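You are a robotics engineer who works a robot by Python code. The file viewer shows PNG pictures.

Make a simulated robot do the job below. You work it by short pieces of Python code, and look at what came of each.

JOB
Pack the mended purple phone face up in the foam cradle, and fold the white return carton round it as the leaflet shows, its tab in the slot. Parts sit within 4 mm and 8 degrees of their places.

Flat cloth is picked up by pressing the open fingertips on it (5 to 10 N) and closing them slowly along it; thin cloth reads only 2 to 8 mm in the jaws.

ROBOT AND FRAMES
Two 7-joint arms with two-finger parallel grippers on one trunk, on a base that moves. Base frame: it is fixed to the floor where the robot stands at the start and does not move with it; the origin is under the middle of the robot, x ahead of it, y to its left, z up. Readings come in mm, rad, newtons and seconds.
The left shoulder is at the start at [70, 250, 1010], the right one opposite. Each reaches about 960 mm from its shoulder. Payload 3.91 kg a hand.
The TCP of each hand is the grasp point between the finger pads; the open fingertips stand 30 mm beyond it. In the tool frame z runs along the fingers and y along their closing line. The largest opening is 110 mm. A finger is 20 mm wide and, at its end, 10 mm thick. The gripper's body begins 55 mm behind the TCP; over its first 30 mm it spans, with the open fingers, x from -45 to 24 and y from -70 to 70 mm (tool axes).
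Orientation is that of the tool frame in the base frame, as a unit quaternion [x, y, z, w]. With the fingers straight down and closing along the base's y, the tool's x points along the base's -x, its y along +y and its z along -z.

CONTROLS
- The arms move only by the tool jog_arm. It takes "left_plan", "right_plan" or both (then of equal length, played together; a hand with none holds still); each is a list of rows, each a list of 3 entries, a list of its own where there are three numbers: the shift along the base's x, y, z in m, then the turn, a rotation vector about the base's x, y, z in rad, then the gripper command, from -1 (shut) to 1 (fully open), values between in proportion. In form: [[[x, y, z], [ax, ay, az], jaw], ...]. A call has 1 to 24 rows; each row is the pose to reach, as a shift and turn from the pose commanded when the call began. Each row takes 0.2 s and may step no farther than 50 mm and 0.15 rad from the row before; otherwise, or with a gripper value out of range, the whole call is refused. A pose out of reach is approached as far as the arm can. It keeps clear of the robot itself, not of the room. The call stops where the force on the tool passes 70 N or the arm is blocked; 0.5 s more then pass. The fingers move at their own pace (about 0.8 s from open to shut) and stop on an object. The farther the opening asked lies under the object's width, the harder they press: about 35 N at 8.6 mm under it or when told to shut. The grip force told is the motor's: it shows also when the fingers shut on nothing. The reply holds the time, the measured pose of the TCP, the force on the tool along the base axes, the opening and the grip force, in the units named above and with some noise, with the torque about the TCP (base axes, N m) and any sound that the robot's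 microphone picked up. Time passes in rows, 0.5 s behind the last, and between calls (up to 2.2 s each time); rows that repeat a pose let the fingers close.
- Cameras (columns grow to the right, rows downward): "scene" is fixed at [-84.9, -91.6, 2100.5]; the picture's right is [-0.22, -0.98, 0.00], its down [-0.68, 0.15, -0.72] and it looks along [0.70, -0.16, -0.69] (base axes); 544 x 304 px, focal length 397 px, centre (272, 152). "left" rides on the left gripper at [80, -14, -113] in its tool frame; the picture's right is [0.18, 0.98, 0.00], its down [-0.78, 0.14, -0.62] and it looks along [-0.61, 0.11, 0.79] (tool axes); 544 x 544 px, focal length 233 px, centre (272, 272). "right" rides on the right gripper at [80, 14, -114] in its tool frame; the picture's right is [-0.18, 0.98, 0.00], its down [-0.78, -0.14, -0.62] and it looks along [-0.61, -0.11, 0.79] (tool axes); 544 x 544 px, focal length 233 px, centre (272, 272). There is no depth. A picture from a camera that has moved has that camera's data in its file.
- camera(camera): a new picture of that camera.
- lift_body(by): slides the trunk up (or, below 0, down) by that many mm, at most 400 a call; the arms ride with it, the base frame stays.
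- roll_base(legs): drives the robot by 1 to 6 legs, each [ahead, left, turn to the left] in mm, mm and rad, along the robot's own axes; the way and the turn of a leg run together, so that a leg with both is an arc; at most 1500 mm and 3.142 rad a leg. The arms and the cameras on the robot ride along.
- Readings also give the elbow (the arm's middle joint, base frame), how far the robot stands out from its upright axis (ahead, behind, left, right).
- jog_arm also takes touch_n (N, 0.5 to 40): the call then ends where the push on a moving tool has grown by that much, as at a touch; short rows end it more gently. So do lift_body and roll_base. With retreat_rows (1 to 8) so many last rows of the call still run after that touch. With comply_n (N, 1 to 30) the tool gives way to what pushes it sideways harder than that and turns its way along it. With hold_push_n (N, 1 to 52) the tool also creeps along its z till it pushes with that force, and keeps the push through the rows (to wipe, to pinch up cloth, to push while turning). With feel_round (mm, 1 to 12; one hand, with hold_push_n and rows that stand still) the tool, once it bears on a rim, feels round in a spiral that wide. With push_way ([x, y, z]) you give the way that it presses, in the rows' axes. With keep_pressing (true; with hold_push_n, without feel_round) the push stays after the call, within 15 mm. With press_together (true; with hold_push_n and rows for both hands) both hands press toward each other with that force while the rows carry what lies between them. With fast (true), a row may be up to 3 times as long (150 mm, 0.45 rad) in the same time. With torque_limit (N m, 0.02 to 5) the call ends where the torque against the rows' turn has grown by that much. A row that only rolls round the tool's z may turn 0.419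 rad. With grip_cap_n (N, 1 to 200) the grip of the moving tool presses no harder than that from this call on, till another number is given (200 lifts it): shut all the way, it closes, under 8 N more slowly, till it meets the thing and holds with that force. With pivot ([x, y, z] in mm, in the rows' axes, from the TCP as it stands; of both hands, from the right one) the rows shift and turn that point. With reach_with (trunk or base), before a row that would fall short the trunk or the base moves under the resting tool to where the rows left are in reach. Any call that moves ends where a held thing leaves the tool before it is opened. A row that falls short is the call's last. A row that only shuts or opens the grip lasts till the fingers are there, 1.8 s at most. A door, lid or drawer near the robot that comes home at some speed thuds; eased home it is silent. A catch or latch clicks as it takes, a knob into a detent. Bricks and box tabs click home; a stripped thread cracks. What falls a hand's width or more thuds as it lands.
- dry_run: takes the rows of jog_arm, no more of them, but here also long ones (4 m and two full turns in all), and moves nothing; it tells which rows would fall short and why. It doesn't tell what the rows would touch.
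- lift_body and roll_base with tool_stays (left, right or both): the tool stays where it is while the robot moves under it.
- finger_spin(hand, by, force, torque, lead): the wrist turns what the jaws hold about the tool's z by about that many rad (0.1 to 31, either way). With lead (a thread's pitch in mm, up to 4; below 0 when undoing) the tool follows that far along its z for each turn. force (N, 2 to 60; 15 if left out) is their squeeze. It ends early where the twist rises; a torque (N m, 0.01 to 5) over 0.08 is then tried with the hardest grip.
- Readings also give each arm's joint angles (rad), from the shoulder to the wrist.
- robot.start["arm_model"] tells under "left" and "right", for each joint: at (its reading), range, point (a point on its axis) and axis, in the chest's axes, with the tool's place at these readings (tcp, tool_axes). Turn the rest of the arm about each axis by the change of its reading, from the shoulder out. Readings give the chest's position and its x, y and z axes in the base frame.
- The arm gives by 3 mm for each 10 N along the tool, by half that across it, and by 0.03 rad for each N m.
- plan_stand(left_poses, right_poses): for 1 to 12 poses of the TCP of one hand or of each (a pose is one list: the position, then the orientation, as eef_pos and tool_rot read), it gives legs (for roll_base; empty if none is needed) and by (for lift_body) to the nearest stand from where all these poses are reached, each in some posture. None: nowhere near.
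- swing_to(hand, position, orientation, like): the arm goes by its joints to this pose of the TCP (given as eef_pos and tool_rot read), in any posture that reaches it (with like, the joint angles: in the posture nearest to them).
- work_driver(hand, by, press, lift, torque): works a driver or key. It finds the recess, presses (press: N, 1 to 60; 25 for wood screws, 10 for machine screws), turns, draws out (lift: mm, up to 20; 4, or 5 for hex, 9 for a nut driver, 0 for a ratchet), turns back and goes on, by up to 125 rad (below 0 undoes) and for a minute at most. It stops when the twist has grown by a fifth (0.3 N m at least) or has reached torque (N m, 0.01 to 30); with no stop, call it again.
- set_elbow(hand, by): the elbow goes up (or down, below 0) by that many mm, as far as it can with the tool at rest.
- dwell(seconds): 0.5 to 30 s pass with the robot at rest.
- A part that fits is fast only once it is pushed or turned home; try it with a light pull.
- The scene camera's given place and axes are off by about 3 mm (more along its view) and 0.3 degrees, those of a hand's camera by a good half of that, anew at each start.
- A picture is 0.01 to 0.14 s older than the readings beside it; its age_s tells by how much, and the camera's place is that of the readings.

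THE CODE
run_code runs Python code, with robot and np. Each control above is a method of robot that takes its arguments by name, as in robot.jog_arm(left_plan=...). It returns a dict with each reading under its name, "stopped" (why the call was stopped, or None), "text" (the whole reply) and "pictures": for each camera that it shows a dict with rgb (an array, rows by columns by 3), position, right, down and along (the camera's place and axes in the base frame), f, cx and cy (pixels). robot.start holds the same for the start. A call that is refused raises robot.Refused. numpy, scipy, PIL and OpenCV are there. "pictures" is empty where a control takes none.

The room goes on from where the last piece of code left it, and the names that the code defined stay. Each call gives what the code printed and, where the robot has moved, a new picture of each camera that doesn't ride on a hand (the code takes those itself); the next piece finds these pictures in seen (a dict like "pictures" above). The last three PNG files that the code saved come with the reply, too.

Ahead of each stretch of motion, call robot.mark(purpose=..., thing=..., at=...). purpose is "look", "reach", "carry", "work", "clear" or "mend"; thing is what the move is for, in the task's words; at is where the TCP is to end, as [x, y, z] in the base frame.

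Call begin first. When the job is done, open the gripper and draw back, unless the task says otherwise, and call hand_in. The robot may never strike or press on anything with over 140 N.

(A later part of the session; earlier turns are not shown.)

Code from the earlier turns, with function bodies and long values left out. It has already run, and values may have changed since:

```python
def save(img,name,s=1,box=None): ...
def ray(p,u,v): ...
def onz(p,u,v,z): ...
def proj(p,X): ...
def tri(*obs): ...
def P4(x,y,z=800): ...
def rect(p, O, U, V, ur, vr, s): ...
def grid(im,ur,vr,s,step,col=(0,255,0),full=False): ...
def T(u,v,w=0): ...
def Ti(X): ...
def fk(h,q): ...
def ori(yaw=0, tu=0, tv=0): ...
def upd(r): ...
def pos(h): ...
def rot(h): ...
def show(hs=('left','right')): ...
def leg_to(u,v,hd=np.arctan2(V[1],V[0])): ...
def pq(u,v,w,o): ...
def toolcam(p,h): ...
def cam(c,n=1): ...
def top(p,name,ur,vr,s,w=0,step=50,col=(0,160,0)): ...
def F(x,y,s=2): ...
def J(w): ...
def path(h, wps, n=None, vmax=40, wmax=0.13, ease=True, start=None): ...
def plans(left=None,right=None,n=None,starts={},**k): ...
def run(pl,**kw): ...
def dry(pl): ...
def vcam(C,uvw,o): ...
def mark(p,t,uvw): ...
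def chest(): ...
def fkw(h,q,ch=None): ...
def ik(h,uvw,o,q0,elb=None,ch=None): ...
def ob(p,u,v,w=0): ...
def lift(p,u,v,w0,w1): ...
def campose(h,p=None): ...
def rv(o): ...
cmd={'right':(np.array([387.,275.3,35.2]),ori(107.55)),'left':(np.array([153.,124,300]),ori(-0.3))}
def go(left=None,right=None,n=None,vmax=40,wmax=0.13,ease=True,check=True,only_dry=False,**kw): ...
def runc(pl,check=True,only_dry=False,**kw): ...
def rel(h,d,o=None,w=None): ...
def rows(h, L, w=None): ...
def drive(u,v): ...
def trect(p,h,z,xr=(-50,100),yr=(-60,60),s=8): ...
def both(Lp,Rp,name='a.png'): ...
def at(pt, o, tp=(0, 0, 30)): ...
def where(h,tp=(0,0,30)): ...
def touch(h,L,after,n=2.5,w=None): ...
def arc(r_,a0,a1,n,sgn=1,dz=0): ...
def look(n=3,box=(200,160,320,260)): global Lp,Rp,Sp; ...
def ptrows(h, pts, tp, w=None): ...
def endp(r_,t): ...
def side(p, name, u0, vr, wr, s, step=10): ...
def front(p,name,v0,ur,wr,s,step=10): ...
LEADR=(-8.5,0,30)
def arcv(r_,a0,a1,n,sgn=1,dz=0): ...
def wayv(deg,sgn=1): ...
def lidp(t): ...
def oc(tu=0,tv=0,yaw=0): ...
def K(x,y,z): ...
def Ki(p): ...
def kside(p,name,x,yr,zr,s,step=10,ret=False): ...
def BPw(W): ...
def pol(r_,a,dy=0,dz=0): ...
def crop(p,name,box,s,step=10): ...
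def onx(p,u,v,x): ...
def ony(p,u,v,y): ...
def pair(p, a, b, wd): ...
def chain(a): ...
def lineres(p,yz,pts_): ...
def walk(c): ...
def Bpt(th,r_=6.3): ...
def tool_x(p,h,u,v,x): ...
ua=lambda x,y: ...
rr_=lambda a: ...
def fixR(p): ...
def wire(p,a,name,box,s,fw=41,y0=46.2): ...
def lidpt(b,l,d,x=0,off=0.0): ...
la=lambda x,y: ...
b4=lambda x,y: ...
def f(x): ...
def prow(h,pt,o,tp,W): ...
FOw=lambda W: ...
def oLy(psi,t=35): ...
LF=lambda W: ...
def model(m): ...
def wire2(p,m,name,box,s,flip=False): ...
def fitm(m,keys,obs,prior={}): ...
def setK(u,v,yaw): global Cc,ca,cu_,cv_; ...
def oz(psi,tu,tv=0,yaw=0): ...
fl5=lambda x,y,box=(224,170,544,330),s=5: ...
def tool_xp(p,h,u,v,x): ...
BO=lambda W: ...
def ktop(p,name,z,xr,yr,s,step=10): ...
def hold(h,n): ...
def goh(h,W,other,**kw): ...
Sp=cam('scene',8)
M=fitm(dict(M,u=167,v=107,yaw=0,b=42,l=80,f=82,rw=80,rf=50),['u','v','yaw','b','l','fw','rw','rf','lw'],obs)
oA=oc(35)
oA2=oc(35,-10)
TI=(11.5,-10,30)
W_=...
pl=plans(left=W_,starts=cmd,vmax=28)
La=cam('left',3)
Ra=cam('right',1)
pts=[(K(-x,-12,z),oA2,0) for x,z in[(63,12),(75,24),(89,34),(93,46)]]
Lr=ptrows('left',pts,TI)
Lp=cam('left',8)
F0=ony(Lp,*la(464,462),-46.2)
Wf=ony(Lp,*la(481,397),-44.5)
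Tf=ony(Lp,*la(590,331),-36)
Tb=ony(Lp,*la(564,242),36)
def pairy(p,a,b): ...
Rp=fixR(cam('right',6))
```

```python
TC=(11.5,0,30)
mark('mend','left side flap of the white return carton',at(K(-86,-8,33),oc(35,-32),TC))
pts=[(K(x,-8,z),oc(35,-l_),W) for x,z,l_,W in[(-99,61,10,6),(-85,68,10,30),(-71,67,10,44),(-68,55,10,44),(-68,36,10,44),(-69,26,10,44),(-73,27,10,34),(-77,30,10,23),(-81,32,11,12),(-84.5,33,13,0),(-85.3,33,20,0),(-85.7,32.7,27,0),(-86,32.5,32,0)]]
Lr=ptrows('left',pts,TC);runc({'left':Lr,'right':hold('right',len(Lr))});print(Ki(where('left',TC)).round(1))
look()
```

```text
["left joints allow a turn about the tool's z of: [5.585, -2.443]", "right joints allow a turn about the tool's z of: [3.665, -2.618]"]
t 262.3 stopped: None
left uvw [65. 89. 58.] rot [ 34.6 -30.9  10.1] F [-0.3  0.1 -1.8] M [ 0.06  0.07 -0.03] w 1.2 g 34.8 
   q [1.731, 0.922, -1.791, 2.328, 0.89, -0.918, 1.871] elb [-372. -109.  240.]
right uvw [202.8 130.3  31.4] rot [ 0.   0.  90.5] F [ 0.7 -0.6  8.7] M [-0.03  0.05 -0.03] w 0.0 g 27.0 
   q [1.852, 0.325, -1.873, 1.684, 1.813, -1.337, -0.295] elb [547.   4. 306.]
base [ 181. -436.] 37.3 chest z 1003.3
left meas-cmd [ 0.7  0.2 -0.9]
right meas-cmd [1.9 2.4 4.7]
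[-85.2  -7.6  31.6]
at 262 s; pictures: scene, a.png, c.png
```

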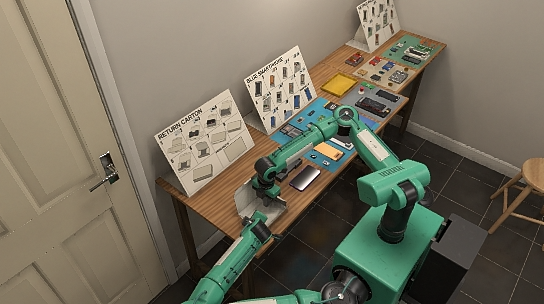

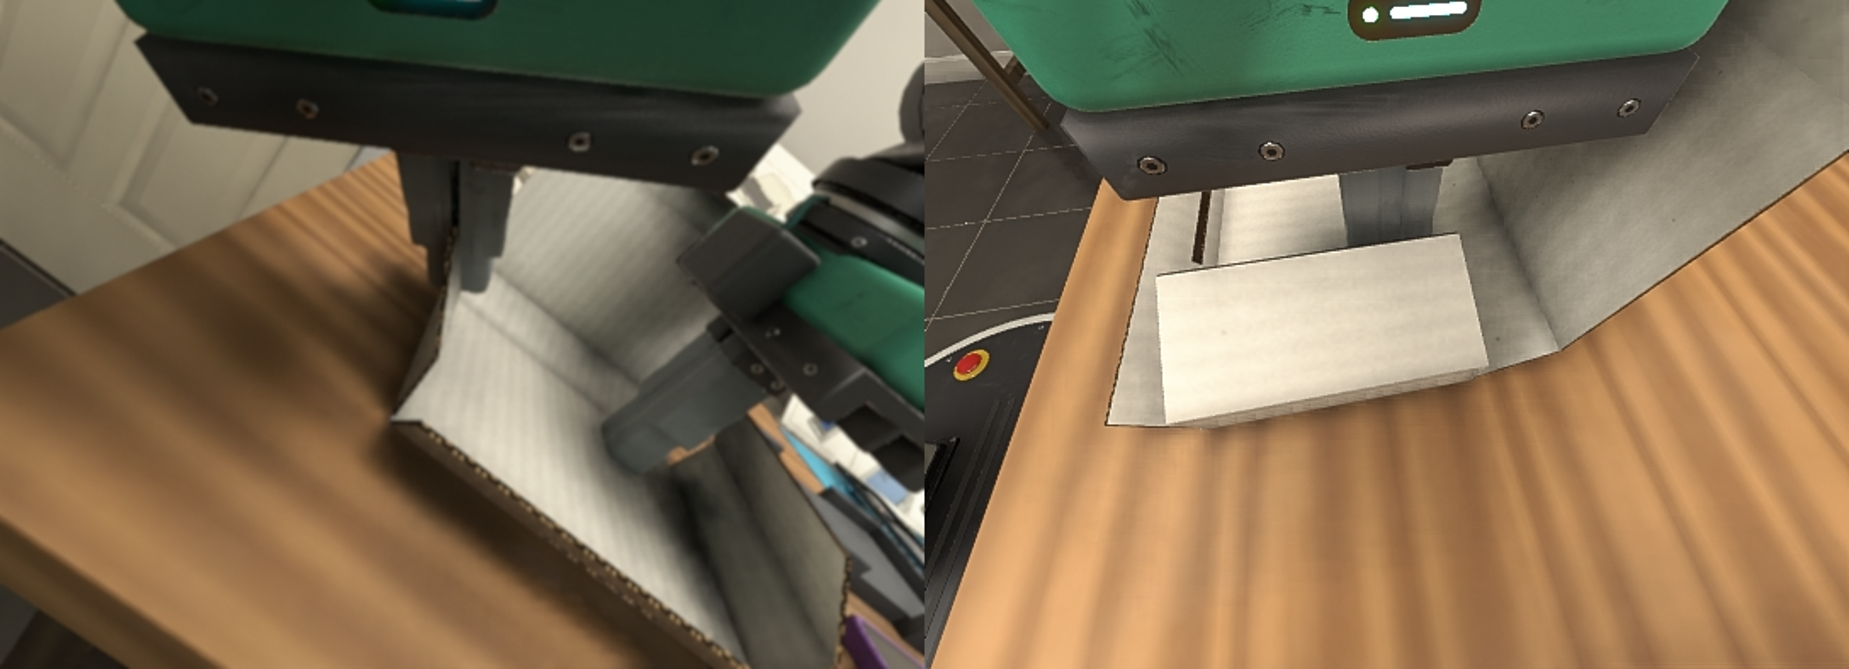

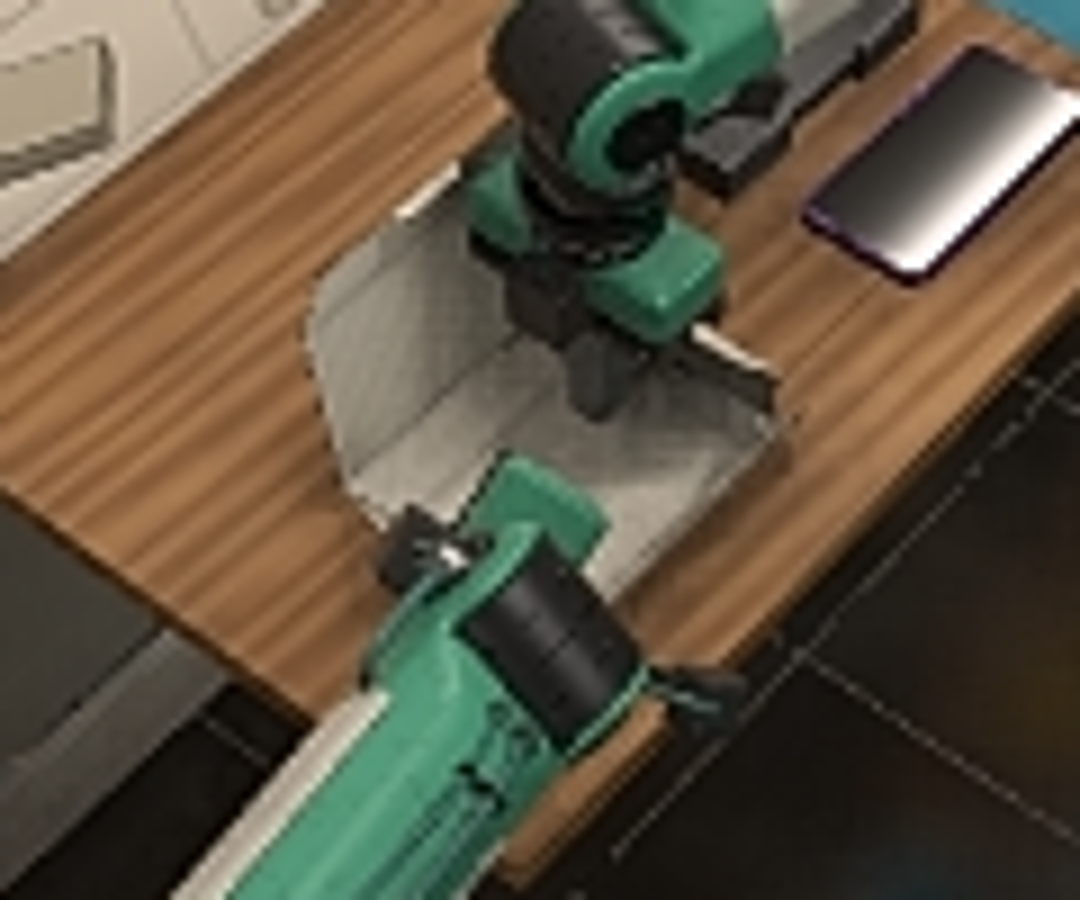

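```python
mark('mend','front wall of the white return carton',at(K(-58,-25,13),oc(24,-8),LEADR))
Lr=[prow('left',K(x,y,z),oc(t,-l_),TC,W) for x,y,z,t,l_,W in[(-85.5,-8,33,35,27,16),(-84,-9,35,35,20,28),(-83,-25,37,35,14,28),(-83,-55,37,35,9,28),(-80,-82,34,35,8,28),(-68,-94,22,34,8,0),(-59,-96,10,33,8,0)]]
Lr+=[prow('left',K(-58,-73,17),oc(32,-8),LEADR,0)]
runc({'left':Lr,'right':hold('right',len(Lr))});print(Ki(where('left',LEADR)).round(1))
look()
```

```text
["left joints allow a turn about the tool's z of: [5.585, -1.396]", "right joints allow a turn about the tool's z of: [3.665, -2.618]"]
t 264.3 stopped: None
left uvw [107.7   7.5  37. ] rot [32.5 -7.7  2.9] F [ 0.3 -0.1  0.4] M [0. 0. 0.] w 0.0 g 26.6 
   q [1.834, 0.567, -1.845, 2.428, 1.023, -1.393, 2.016] elb [-262.  -24.  289.]
right uvw [202.8 130.2  31.3] rot [ 0.2  0.1 90.6] F [-0.1  1.7  8.7] M [0.02 0.01 0.01] w 0.0 g 27.4 
   q [1.852, 0.325, -1.873, 1.684, 1.812, -1.335, -0.295] elb [547.   4. 306.]
base [ 181. -436.] 37.3 chest z 1002.8
left meas-cmd [ 1.  -1.3 -0.7]
right meas-cmd [2.  2.2 4.6]
[-57.  -74.1  16.5]
at 264 s; pictures: scene, a.png, c.png
```

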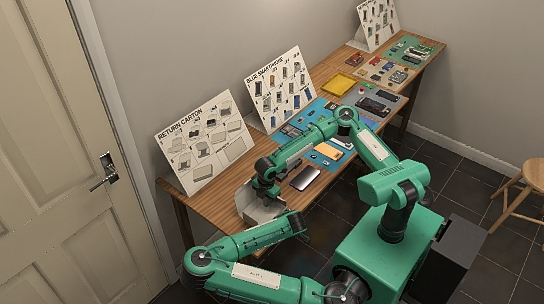

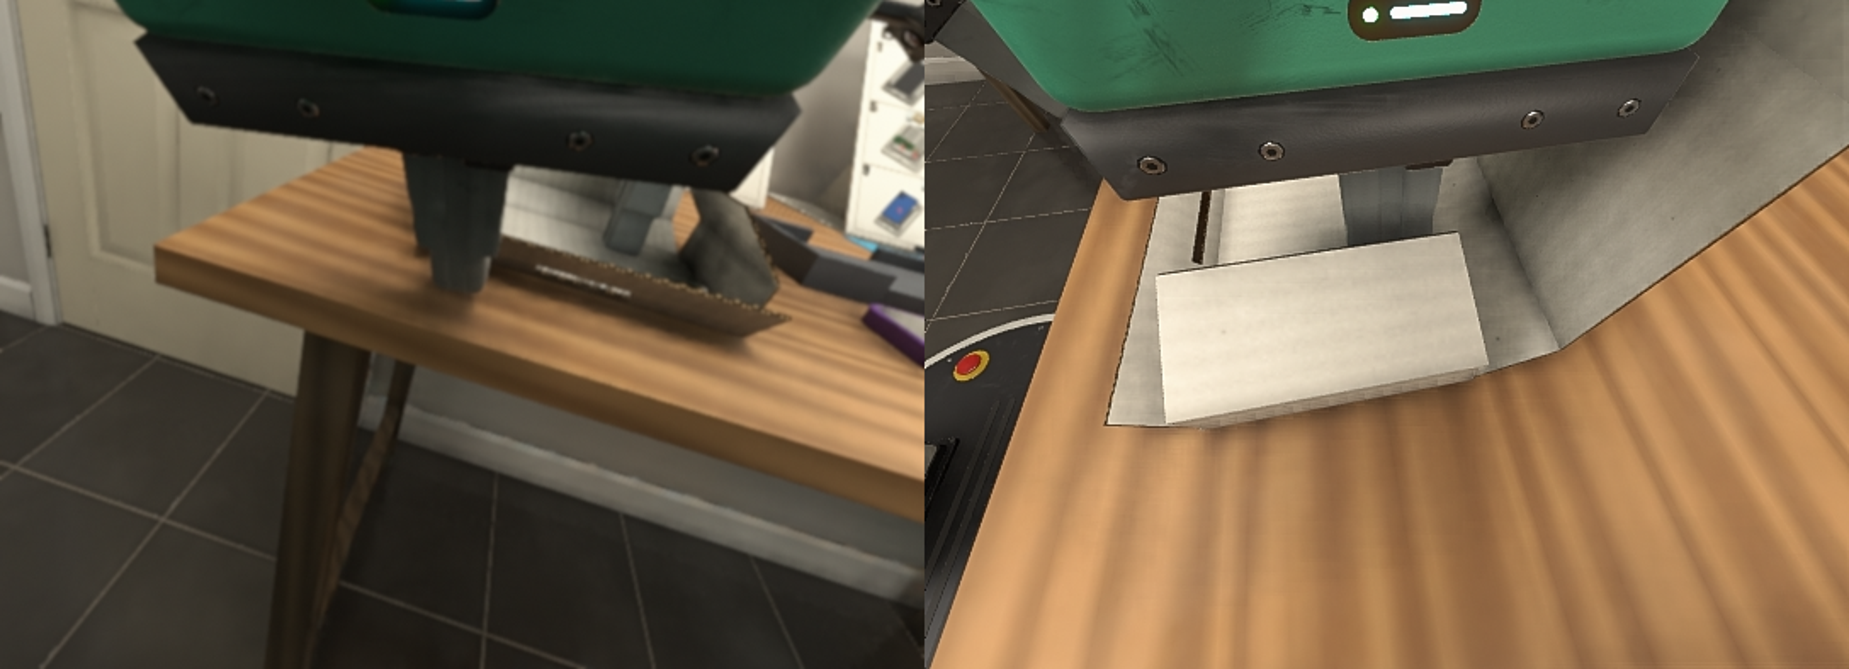

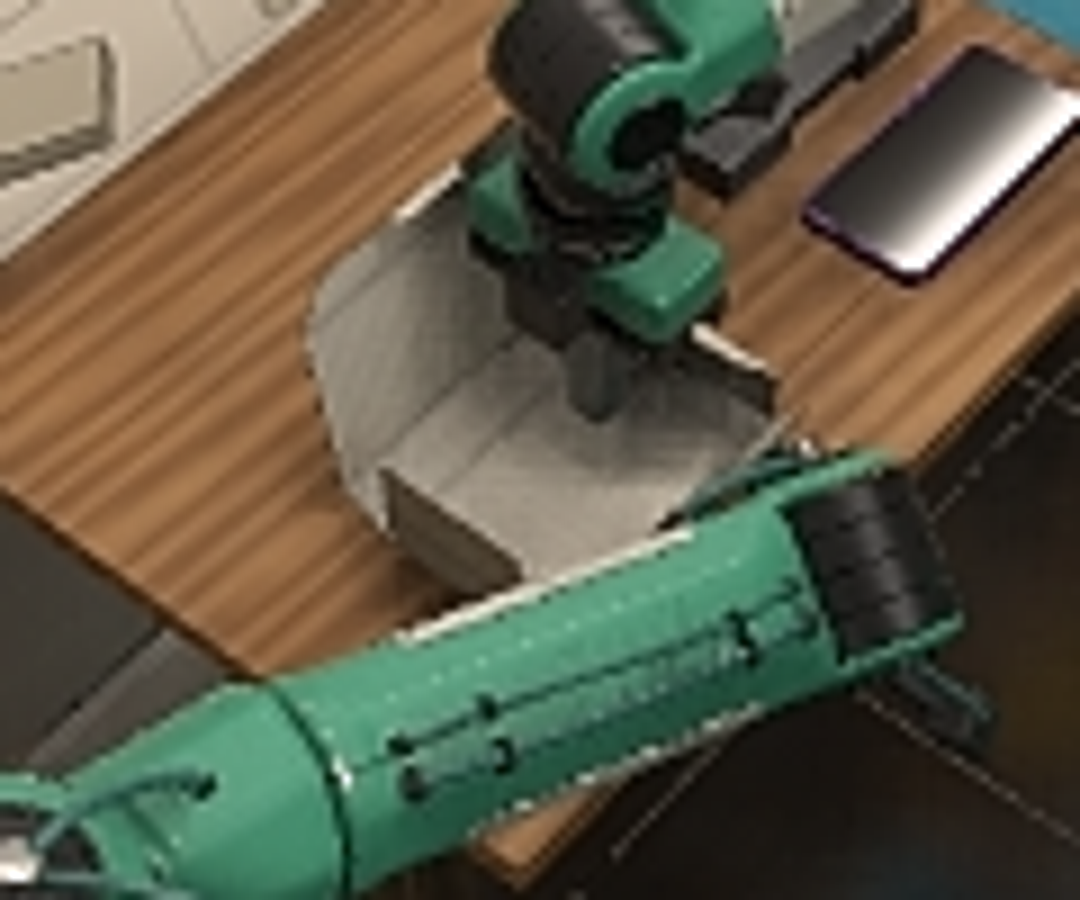

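```python
def fwp(th,r_=22): t=np.radians(th);return K(-56,-46.2-r_*np.cos(t)-0.75*np.sin(t),1.2+r_*np.sin(t)-0.75*np.cos(t))
Lr=[prow('left',K(-57,-68,17),oc(31,-8),LEADR,0)]+[prow('left',fwp(th),oc(t,-8),LEADR,0) for th,t in[(52,30),(72,29),(93,28),(112,27)]]
runc({'left':Lr,'right':rows('right',[(0,0,-3)]+[(0,0,-4.5)]*4)});print(Ki(where('left',LEADR)).round(1))
look()
```

```text
["left joints allow a turn about the tool's z of: [5.236, -1.222]", "right joints allow a turn about the tool's z of: [3.665, -2.618]"]
t 265.8 stopped: None
left uvw [110.6  42.8  45.8] rot [27.3 -7.8  2.3] F [-0.3 -4.6  2.5] M [-0.05  0.01  0.  ] w 0.0 g 26.8 
   q [1.848, 0.593, -1.824, 2.295, 1.171, -1.302, 1.836] elb [-273.  -32.  294.]
right uvw [202.6 130.2  31.2] rot [ 0.3 -0.2 90.3] F [ 2.1  1.1 18.6] M [ 0.03 -0.03 -0.08] w 0.0 g 27.2 
   q [1.848, 0.321, -1.873, 1.681, 1.808, -1.335, -0.291] elb [544.   5. 306.]
base [ 181. -436.] 37.3 chest z 1003.5
left meas-cmd [ 2.6 -2.4  1.3]
right meas-cmd [1.7 2.3 9. ]
[-53.4 -40.9  23.3]
at 266 s; pictures: scene, a.png, c.png
```

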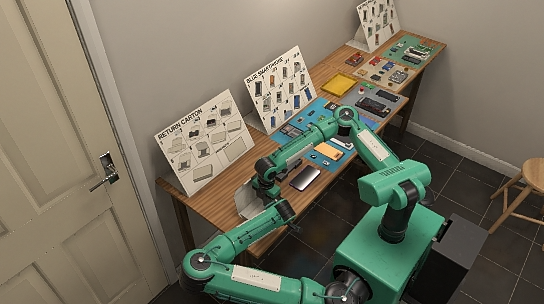

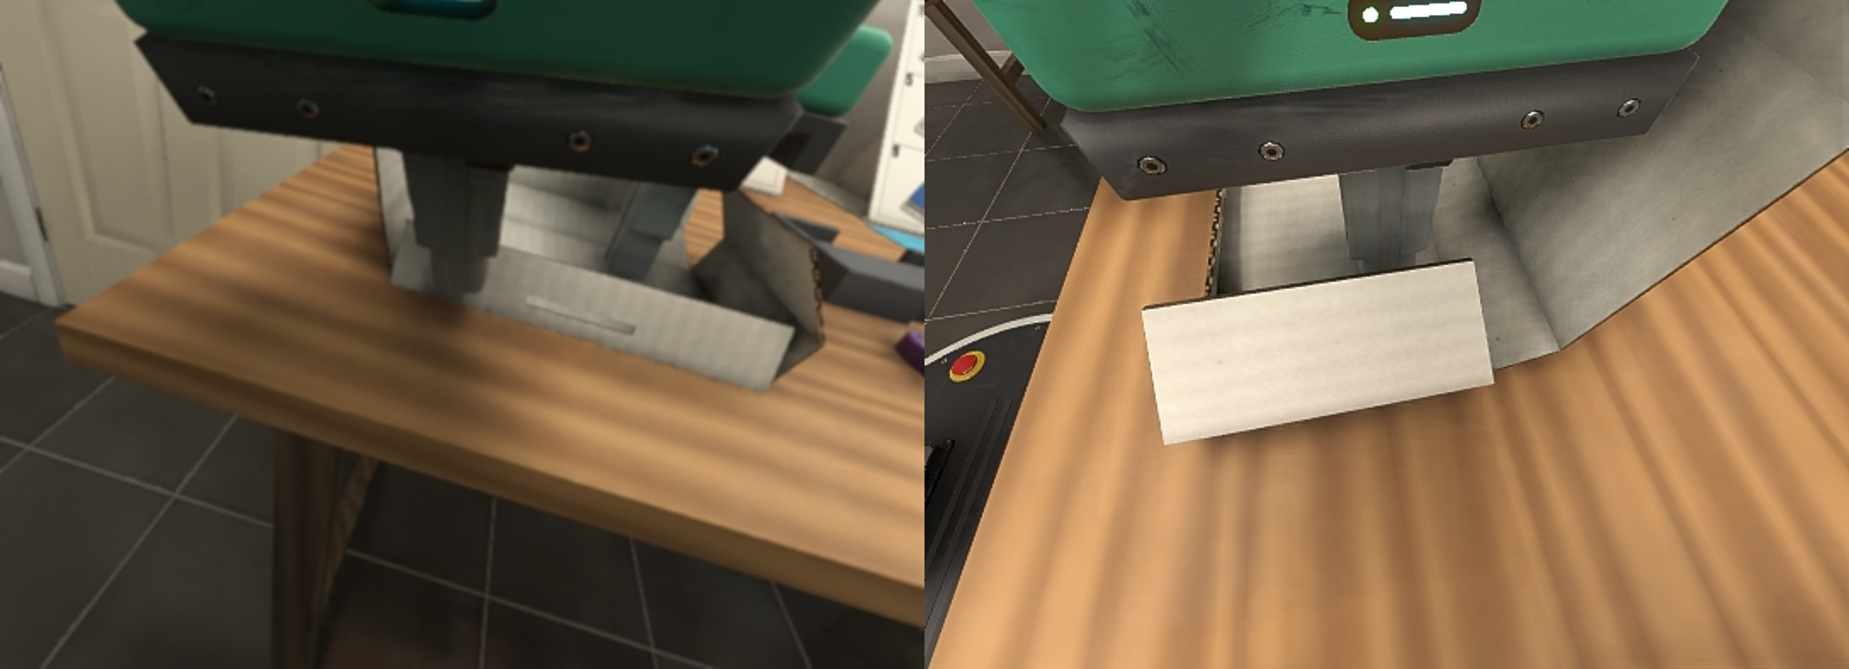

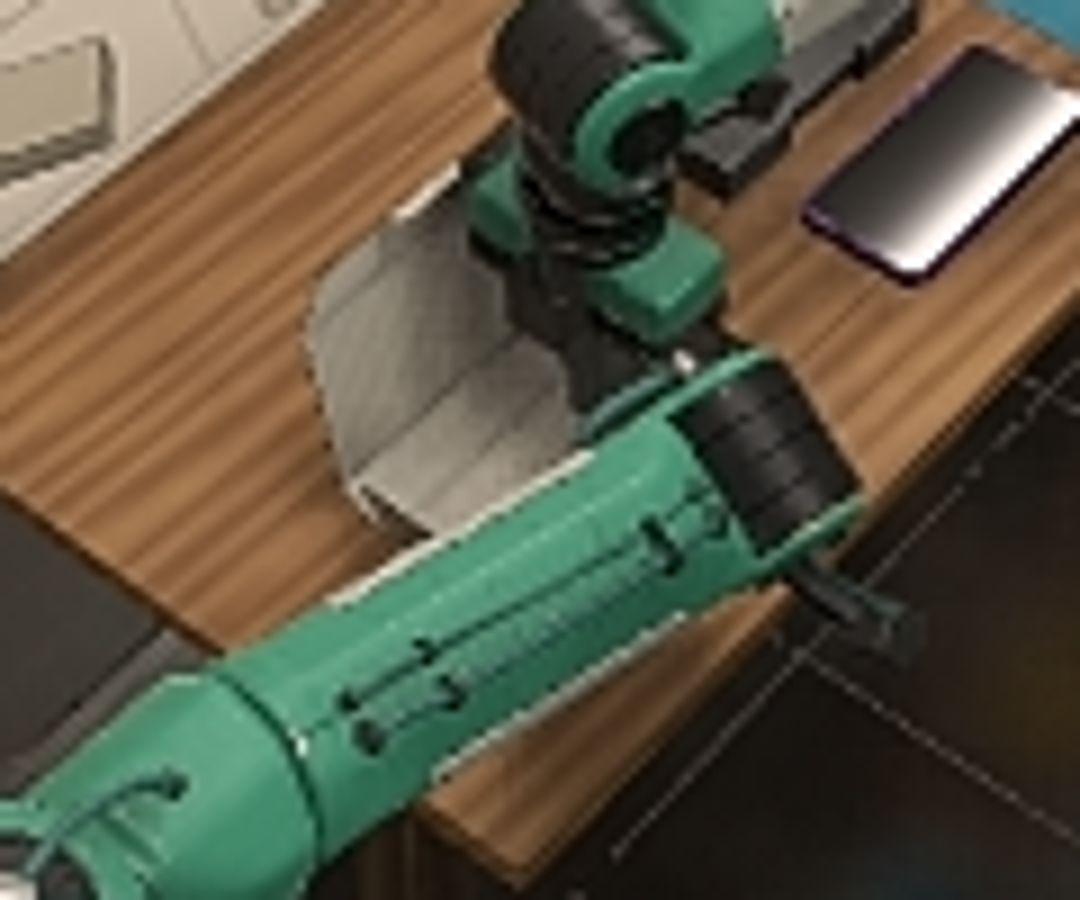

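```python
import inspect
look()
```

```text
at 266 s; pictures: a.png, c.png
```

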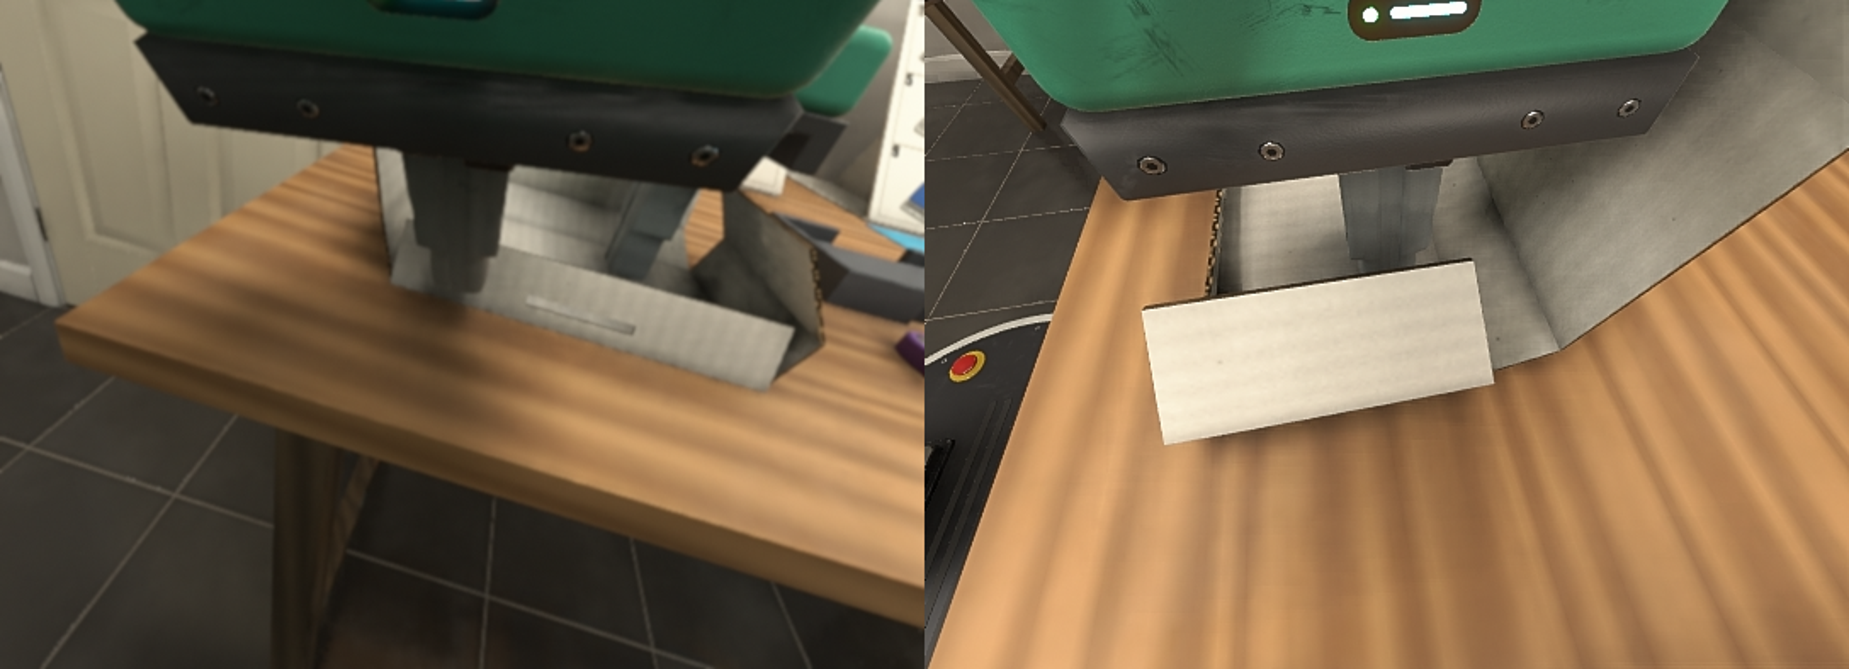

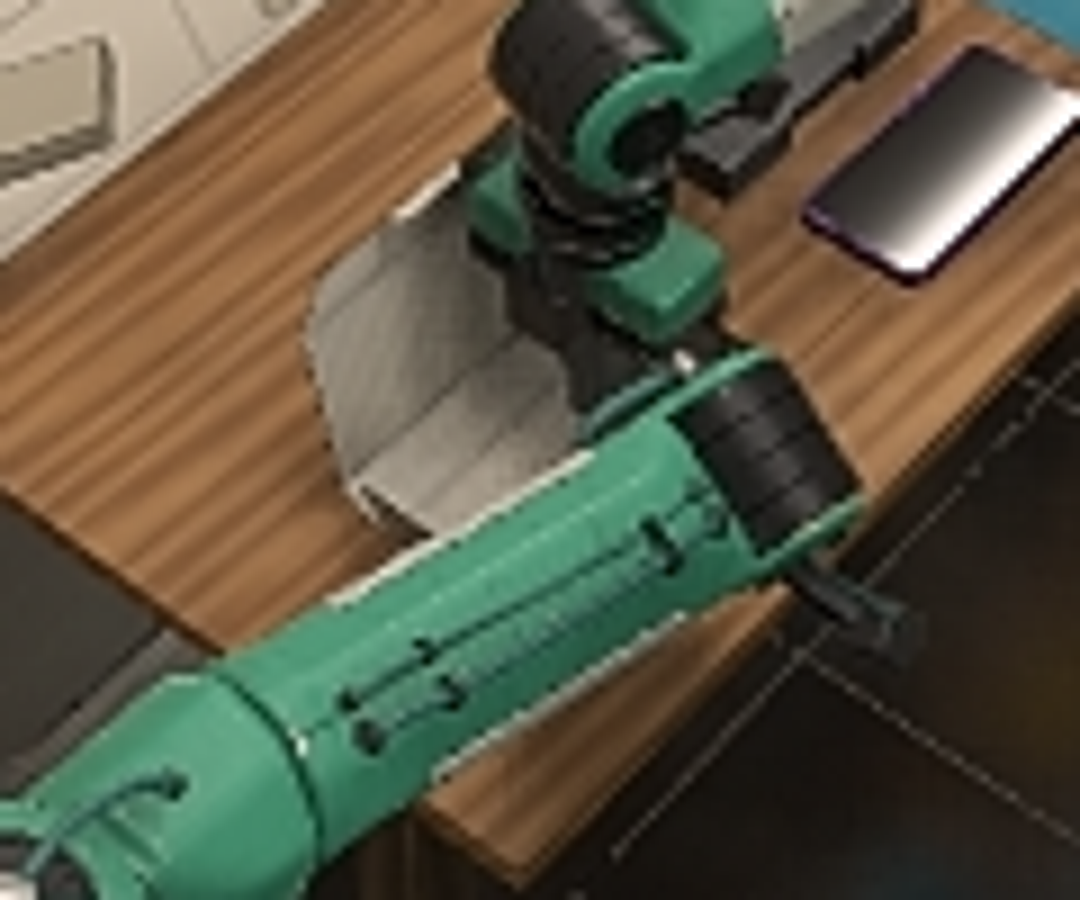

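```python
show()
print(M)
print(Ki(where('left',LEADR)).round(1), Ki(fwp(112)).round(1), [Ki(fwp(t,23.5)).round(1) for t in (125,140,152)])
save(Sp['rgb'],'b.png',3,(0,0,544,304))
```

```text
t 265.8 stopped: None
left uvw [110.6  42.8  45.8] rot [27.3 -7.8  2.3] F [-0.3 -4.6  2.5] M [-0.05  0.01  0.  ] w 0.0 g 26.8 
   q [1.848, 0.593, -1.824, 2.295, 1.171, -1.302, 1.836] elb [-273.  -32.  294.]
right uvw [202.6 130.2  31.2] rot [ 0.3 -0.2 90.3] F [ 2.1  1.1 18.6] M [ 0.03 -0.03 -0.08] w 0.0 g 27.2 
   q [1.848, 0.321, -1.873, 1.681, 1.808, -1.335, -0.291] elb [544.   5. 306.]
base [ 181. -436.] 37.3 chest z 1003.5
{'u': np.float64(165.85821748578053), 'v': np.float64(104.46875595666808), 'yaw': np.float64(0.940673053727786), 'b': np.float64(28.42650741078593), 'l': np.float64(77.86086387287658), 'f': np.float64(79.86086387287658), 't': 87.0, 'fw': np.float64(52.7096536621353), 'rw': np.float64(83.92777102520733), 'rf': np.float64(48.63673974335508), 'lw': np.float64(50.60687783199668), 'lf': np.float64(58.41054435157764)}
[-53.4 -40.9  23.3] [-56.  -38.7  21.9] [array([-56. , -33.3,  20.9]), array([-56. , -28.7,  16.9]), array([-56. , -25.8,  12.9])]
at 266 s; pictures: b.png
```

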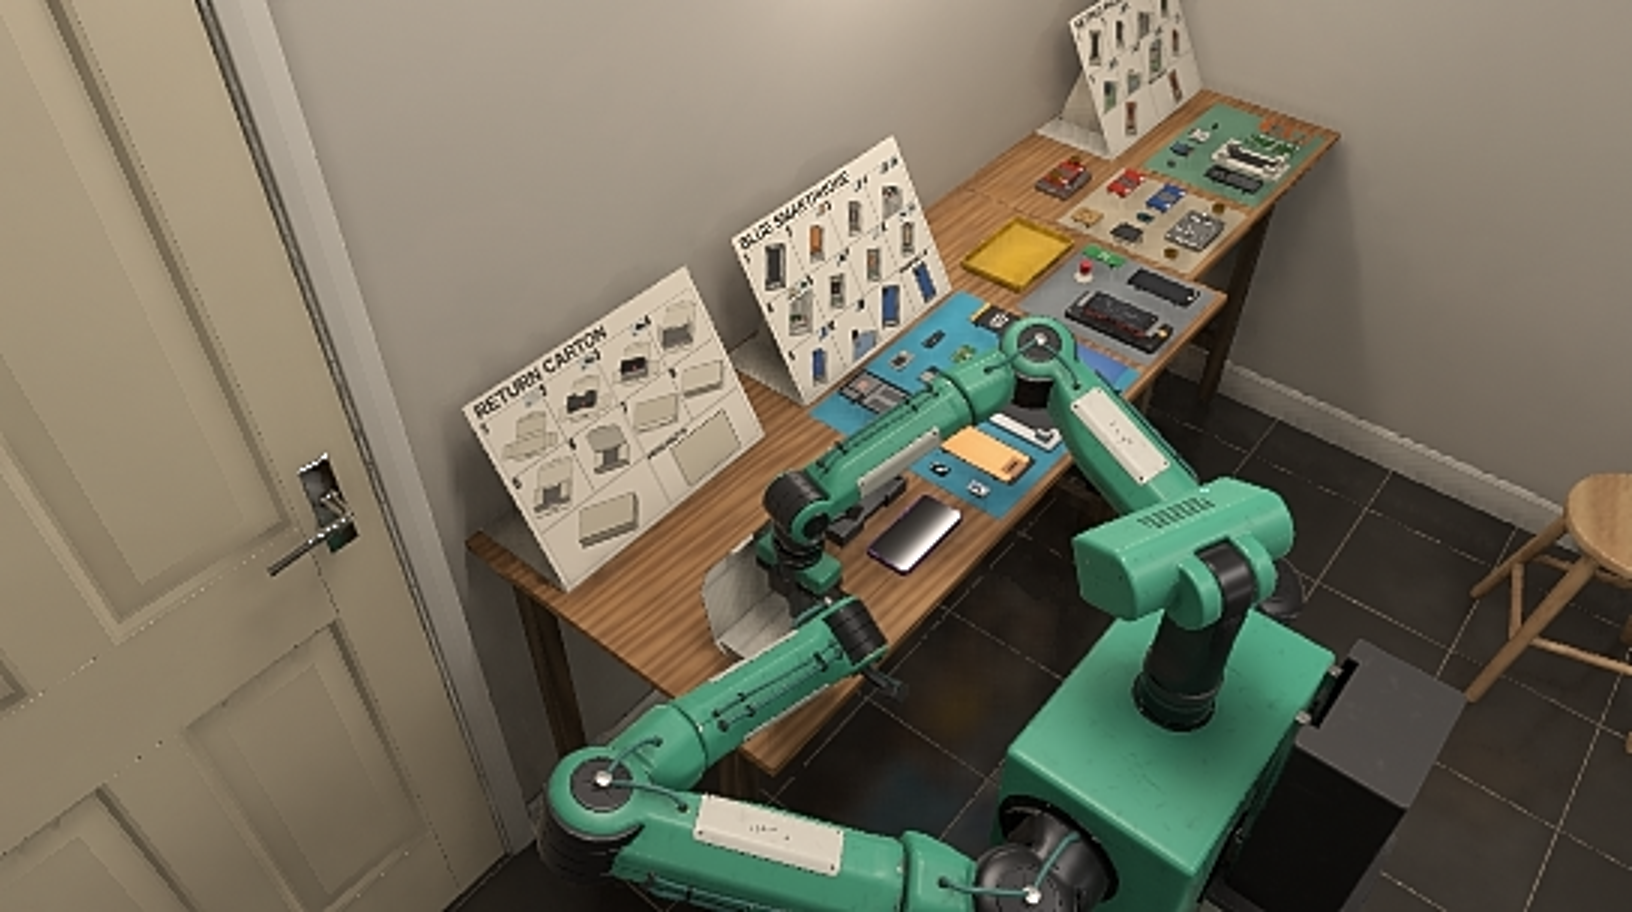

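```python
wp=[(at(fwp(125,23),oc(26,-8),LEADR),oc(26,-8)),(at(fwp(138,23.5),oc(25,-7),LEADR),oc(25,-7)),(at(fwp(150,24),oc(23,-6),LEADR),oc(23,-6))]
mark('work','front wall of the return carton',wp[-1][0])
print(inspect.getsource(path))
r=goh('left',wp,'right',n=5)
show();print(Ki(where('left',LEADR)).round(1));look()
```

```text
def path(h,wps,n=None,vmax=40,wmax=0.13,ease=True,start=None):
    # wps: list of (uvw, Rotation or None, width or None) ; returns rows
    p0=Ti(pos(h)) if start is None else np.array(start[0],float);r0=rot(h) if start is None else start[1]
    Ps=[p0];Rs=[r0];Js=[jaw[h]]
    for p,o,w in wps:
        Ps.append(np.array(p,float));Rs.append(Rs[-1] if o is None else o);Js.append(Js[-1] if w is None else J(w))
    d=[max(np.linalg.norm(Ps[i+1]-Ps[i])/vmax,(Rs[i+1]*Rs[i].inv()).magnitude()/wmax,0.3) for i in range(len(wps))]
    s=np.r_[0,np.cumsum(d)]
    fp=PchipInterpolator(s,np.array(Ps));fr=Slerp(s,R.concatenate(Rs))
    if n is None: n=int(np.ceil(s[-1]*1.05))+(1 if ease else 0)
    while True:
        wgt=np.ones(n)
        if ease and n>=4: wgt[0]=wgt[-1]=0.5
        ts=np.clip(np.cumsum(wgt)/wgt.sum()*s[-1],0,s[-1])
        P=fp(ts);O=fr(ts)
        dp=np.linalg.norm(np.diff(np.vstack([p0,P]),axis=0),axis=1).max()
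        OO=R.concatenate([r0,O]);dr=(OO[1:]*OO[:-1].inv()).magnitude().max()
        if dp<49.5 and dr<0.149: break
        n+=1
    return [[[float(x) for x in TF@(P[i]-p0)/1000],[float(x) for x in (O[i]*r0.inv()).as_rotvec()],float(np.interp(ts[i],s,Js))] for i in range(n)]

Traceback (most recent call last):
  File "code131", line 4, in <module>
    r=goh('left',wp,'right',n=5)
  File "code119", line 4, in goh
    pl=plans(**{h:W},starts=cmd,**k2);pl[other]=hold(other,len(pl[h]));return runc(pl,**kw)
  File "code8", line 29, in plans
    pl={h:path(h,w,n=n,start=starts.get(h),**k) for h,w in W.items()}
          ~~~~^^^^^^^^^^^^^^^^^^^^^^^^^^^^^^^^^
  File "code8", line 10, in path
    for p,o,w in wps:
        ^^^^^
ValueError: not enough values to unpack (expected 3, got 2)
at 266 s; pictures: none, as the robot has not moved
```

```python
def W_(pt,o,tp,w=None): return (at(pt,o,tp),o,w)
wp=[W_(fwp(125,23),oc(26,-8),LEADR),W_(fwp(138,23.5),oc(25,-7),LEADR),W_(fwp(150,24),oc(23,-6),LEADR)]
r=goh('left',wp,'right',n=5)
show();print(Ki(where('left',LEADR)).round(1));look()
```

```text
["left joints allow a turn about the tool's z of: [4.887, -1.396]", "right joints allow a turn about the tool's z of: [3.665, -2.618]"]
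t 267.1 stopped: None
left uvw [110.6  54.9  43.3] rot [23.4 -5.7  1.6] F [ -4.5 -12.3  14.5] M [0.01 0.05 0.11] w 0.0 g 26.6 
   q [1.847, 0.581, -1.819, 2.224, 1.271, -1.3, 1.738] elb [-269.  -27.  295.]
right uvw [201.1 129.7  30.9] rot [ 0.8 -0.5 90.2] F [ 0.9  6.1 18.1] M [ 0.16 -0.06 -0.11] w 0.0 g 26.8 
   q [1.847, 0.323, -1.874, 1.679, 1.801, -1.332, -0.29] elb [545.   6. 302.]
base [ 181. -436.] 37.3 chest z 1003.6
left meas-cmd [ 2.  -4.7  5.3]
right meas-cmd [0.2 1.8 8.7]
t 267.1 stopped: None
left uvw [110.6  54.9  43.3] rot [23.4 -5.7  1.6] F [ -4.5 -12.3  14.5] M [0.01 0.05 0.11] w 0.0 g 26.6 
   q [1.847, 0.581, -1.819, 2.224, 1.271, -1.3, 1.738] elb [-269.  -27.  295.]
right uvw [201.1 129.7  30.9] rot [ 0.8 -0.5 90.2] F [ 0.9  6.1 18.1] M [ 0.16 -0.06 -0.11] w 0.0 g 26.8 
   q [1.847, 0.323, -1.874, 1.679, 1.801, -1.332, -0.29] elb [545.   6. 302.]
base [ 181. -436.] 37.3 chest z 1003.6
[-54.  -30.4  19.3]
at 268 s; pictures: scene, a.png, c.png
```

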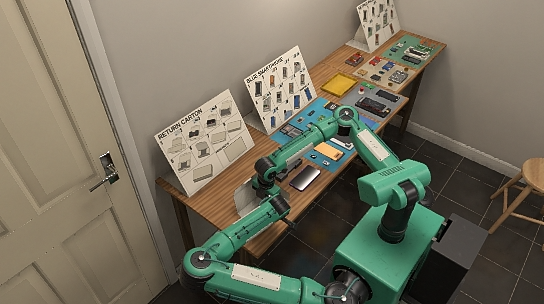

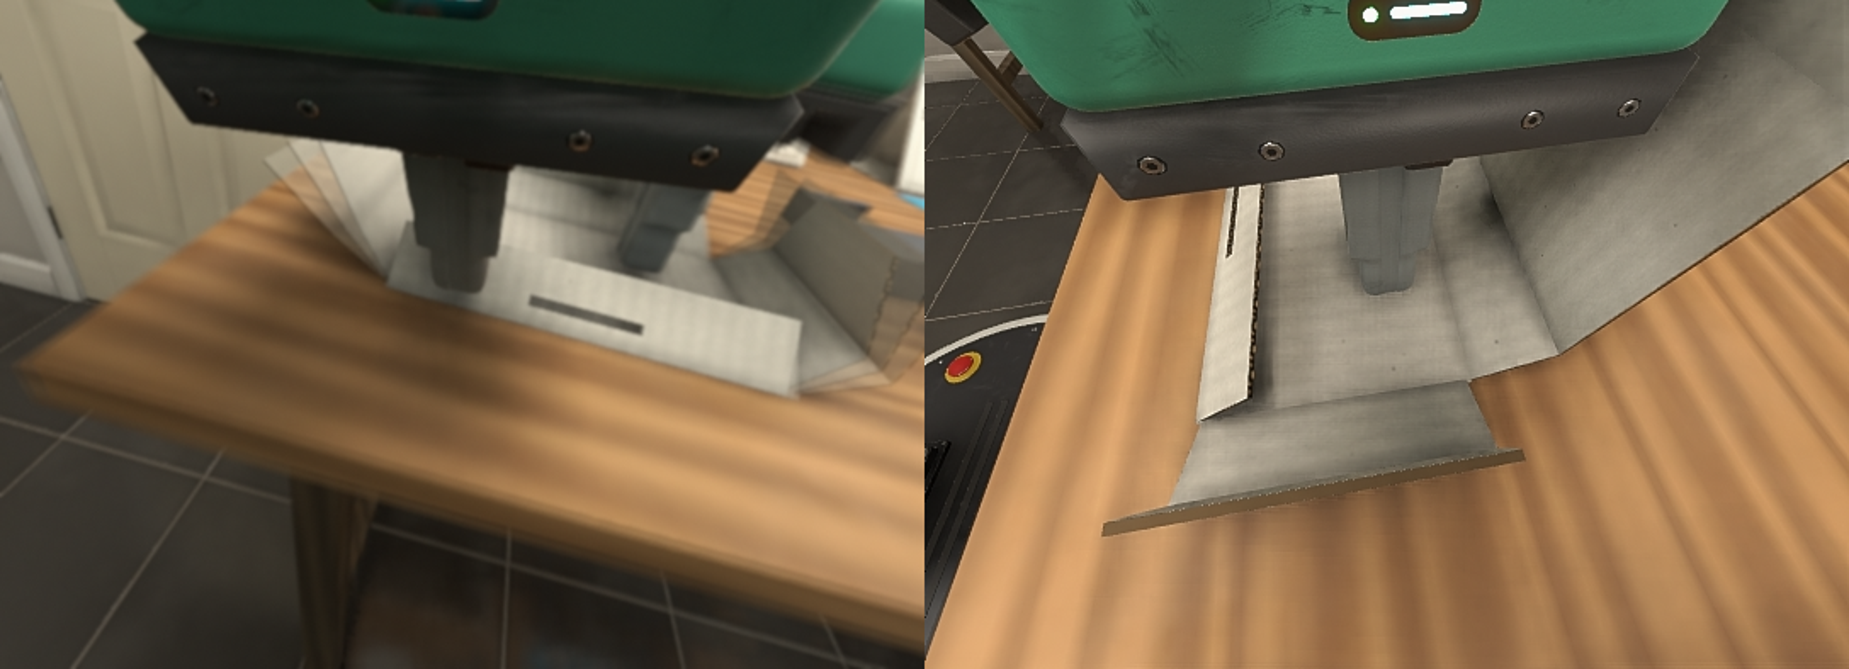

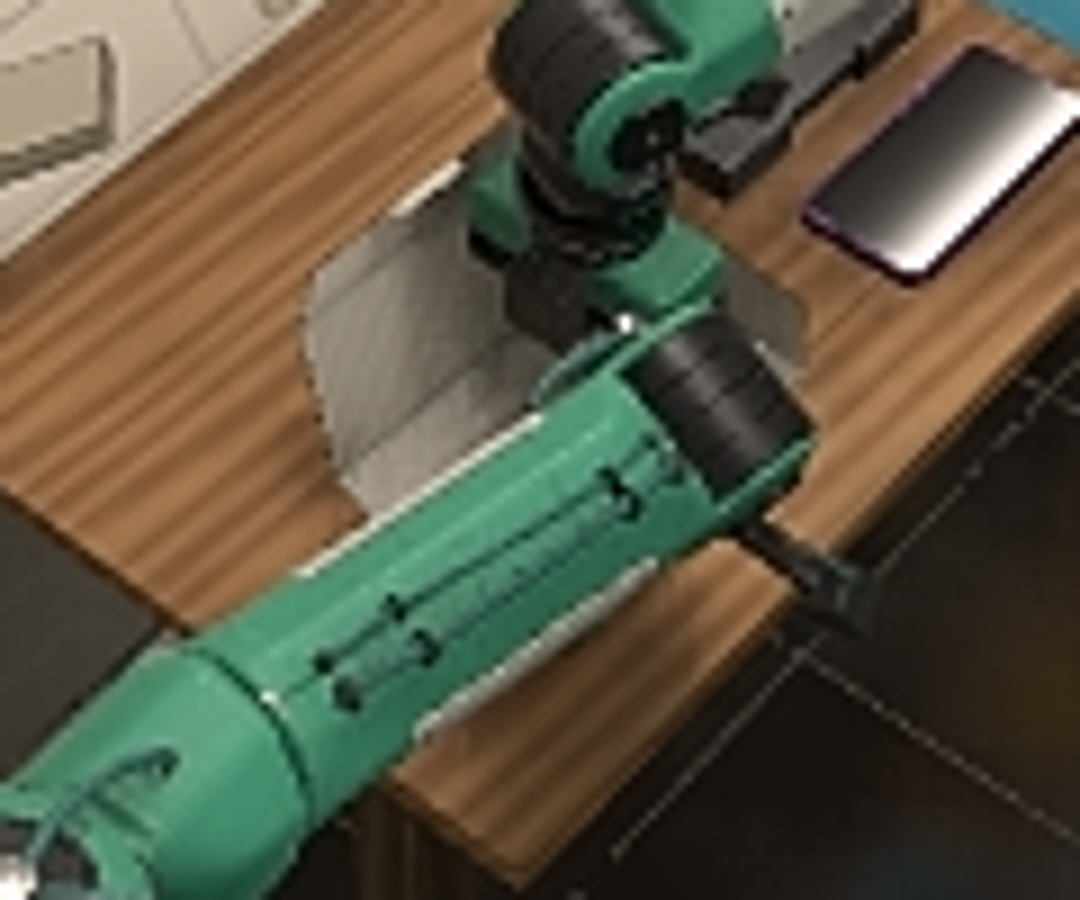

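```python
look();show();print(Ki(where('left',LEADR)).round(1))
```

```text
t 267.1 stopped: None
left uvw [110.6  54.9  43.3] rot [23.4 -5.7  1.6] F [ -4.5 -12.3  14.5] M [0.01 0.05 0.11] w 0.0 g 26.6 
   q [1.847, 0.581, -1.819, 2.224, 1.271, -1.3, 1.738] elb [-269.  -27.  295.]
right uvw [201.1 129.7  30.9] rot [ 0.8 -0.5 90.2] F [ 0.9  6.1 18.1] M [ 0.16 -0.06 -0.11] w 0.0 g 26.8 
   q [1.847, 0.323, -1.874, 1.679, 1.801, -1.332, -0.29] elb [545.   6. 302.]
base [ 181. -436.] 37.3 chest z 1003.6
[-54.  -30.4  19.3]
at 268 s; pictures: a.png, c.png
```

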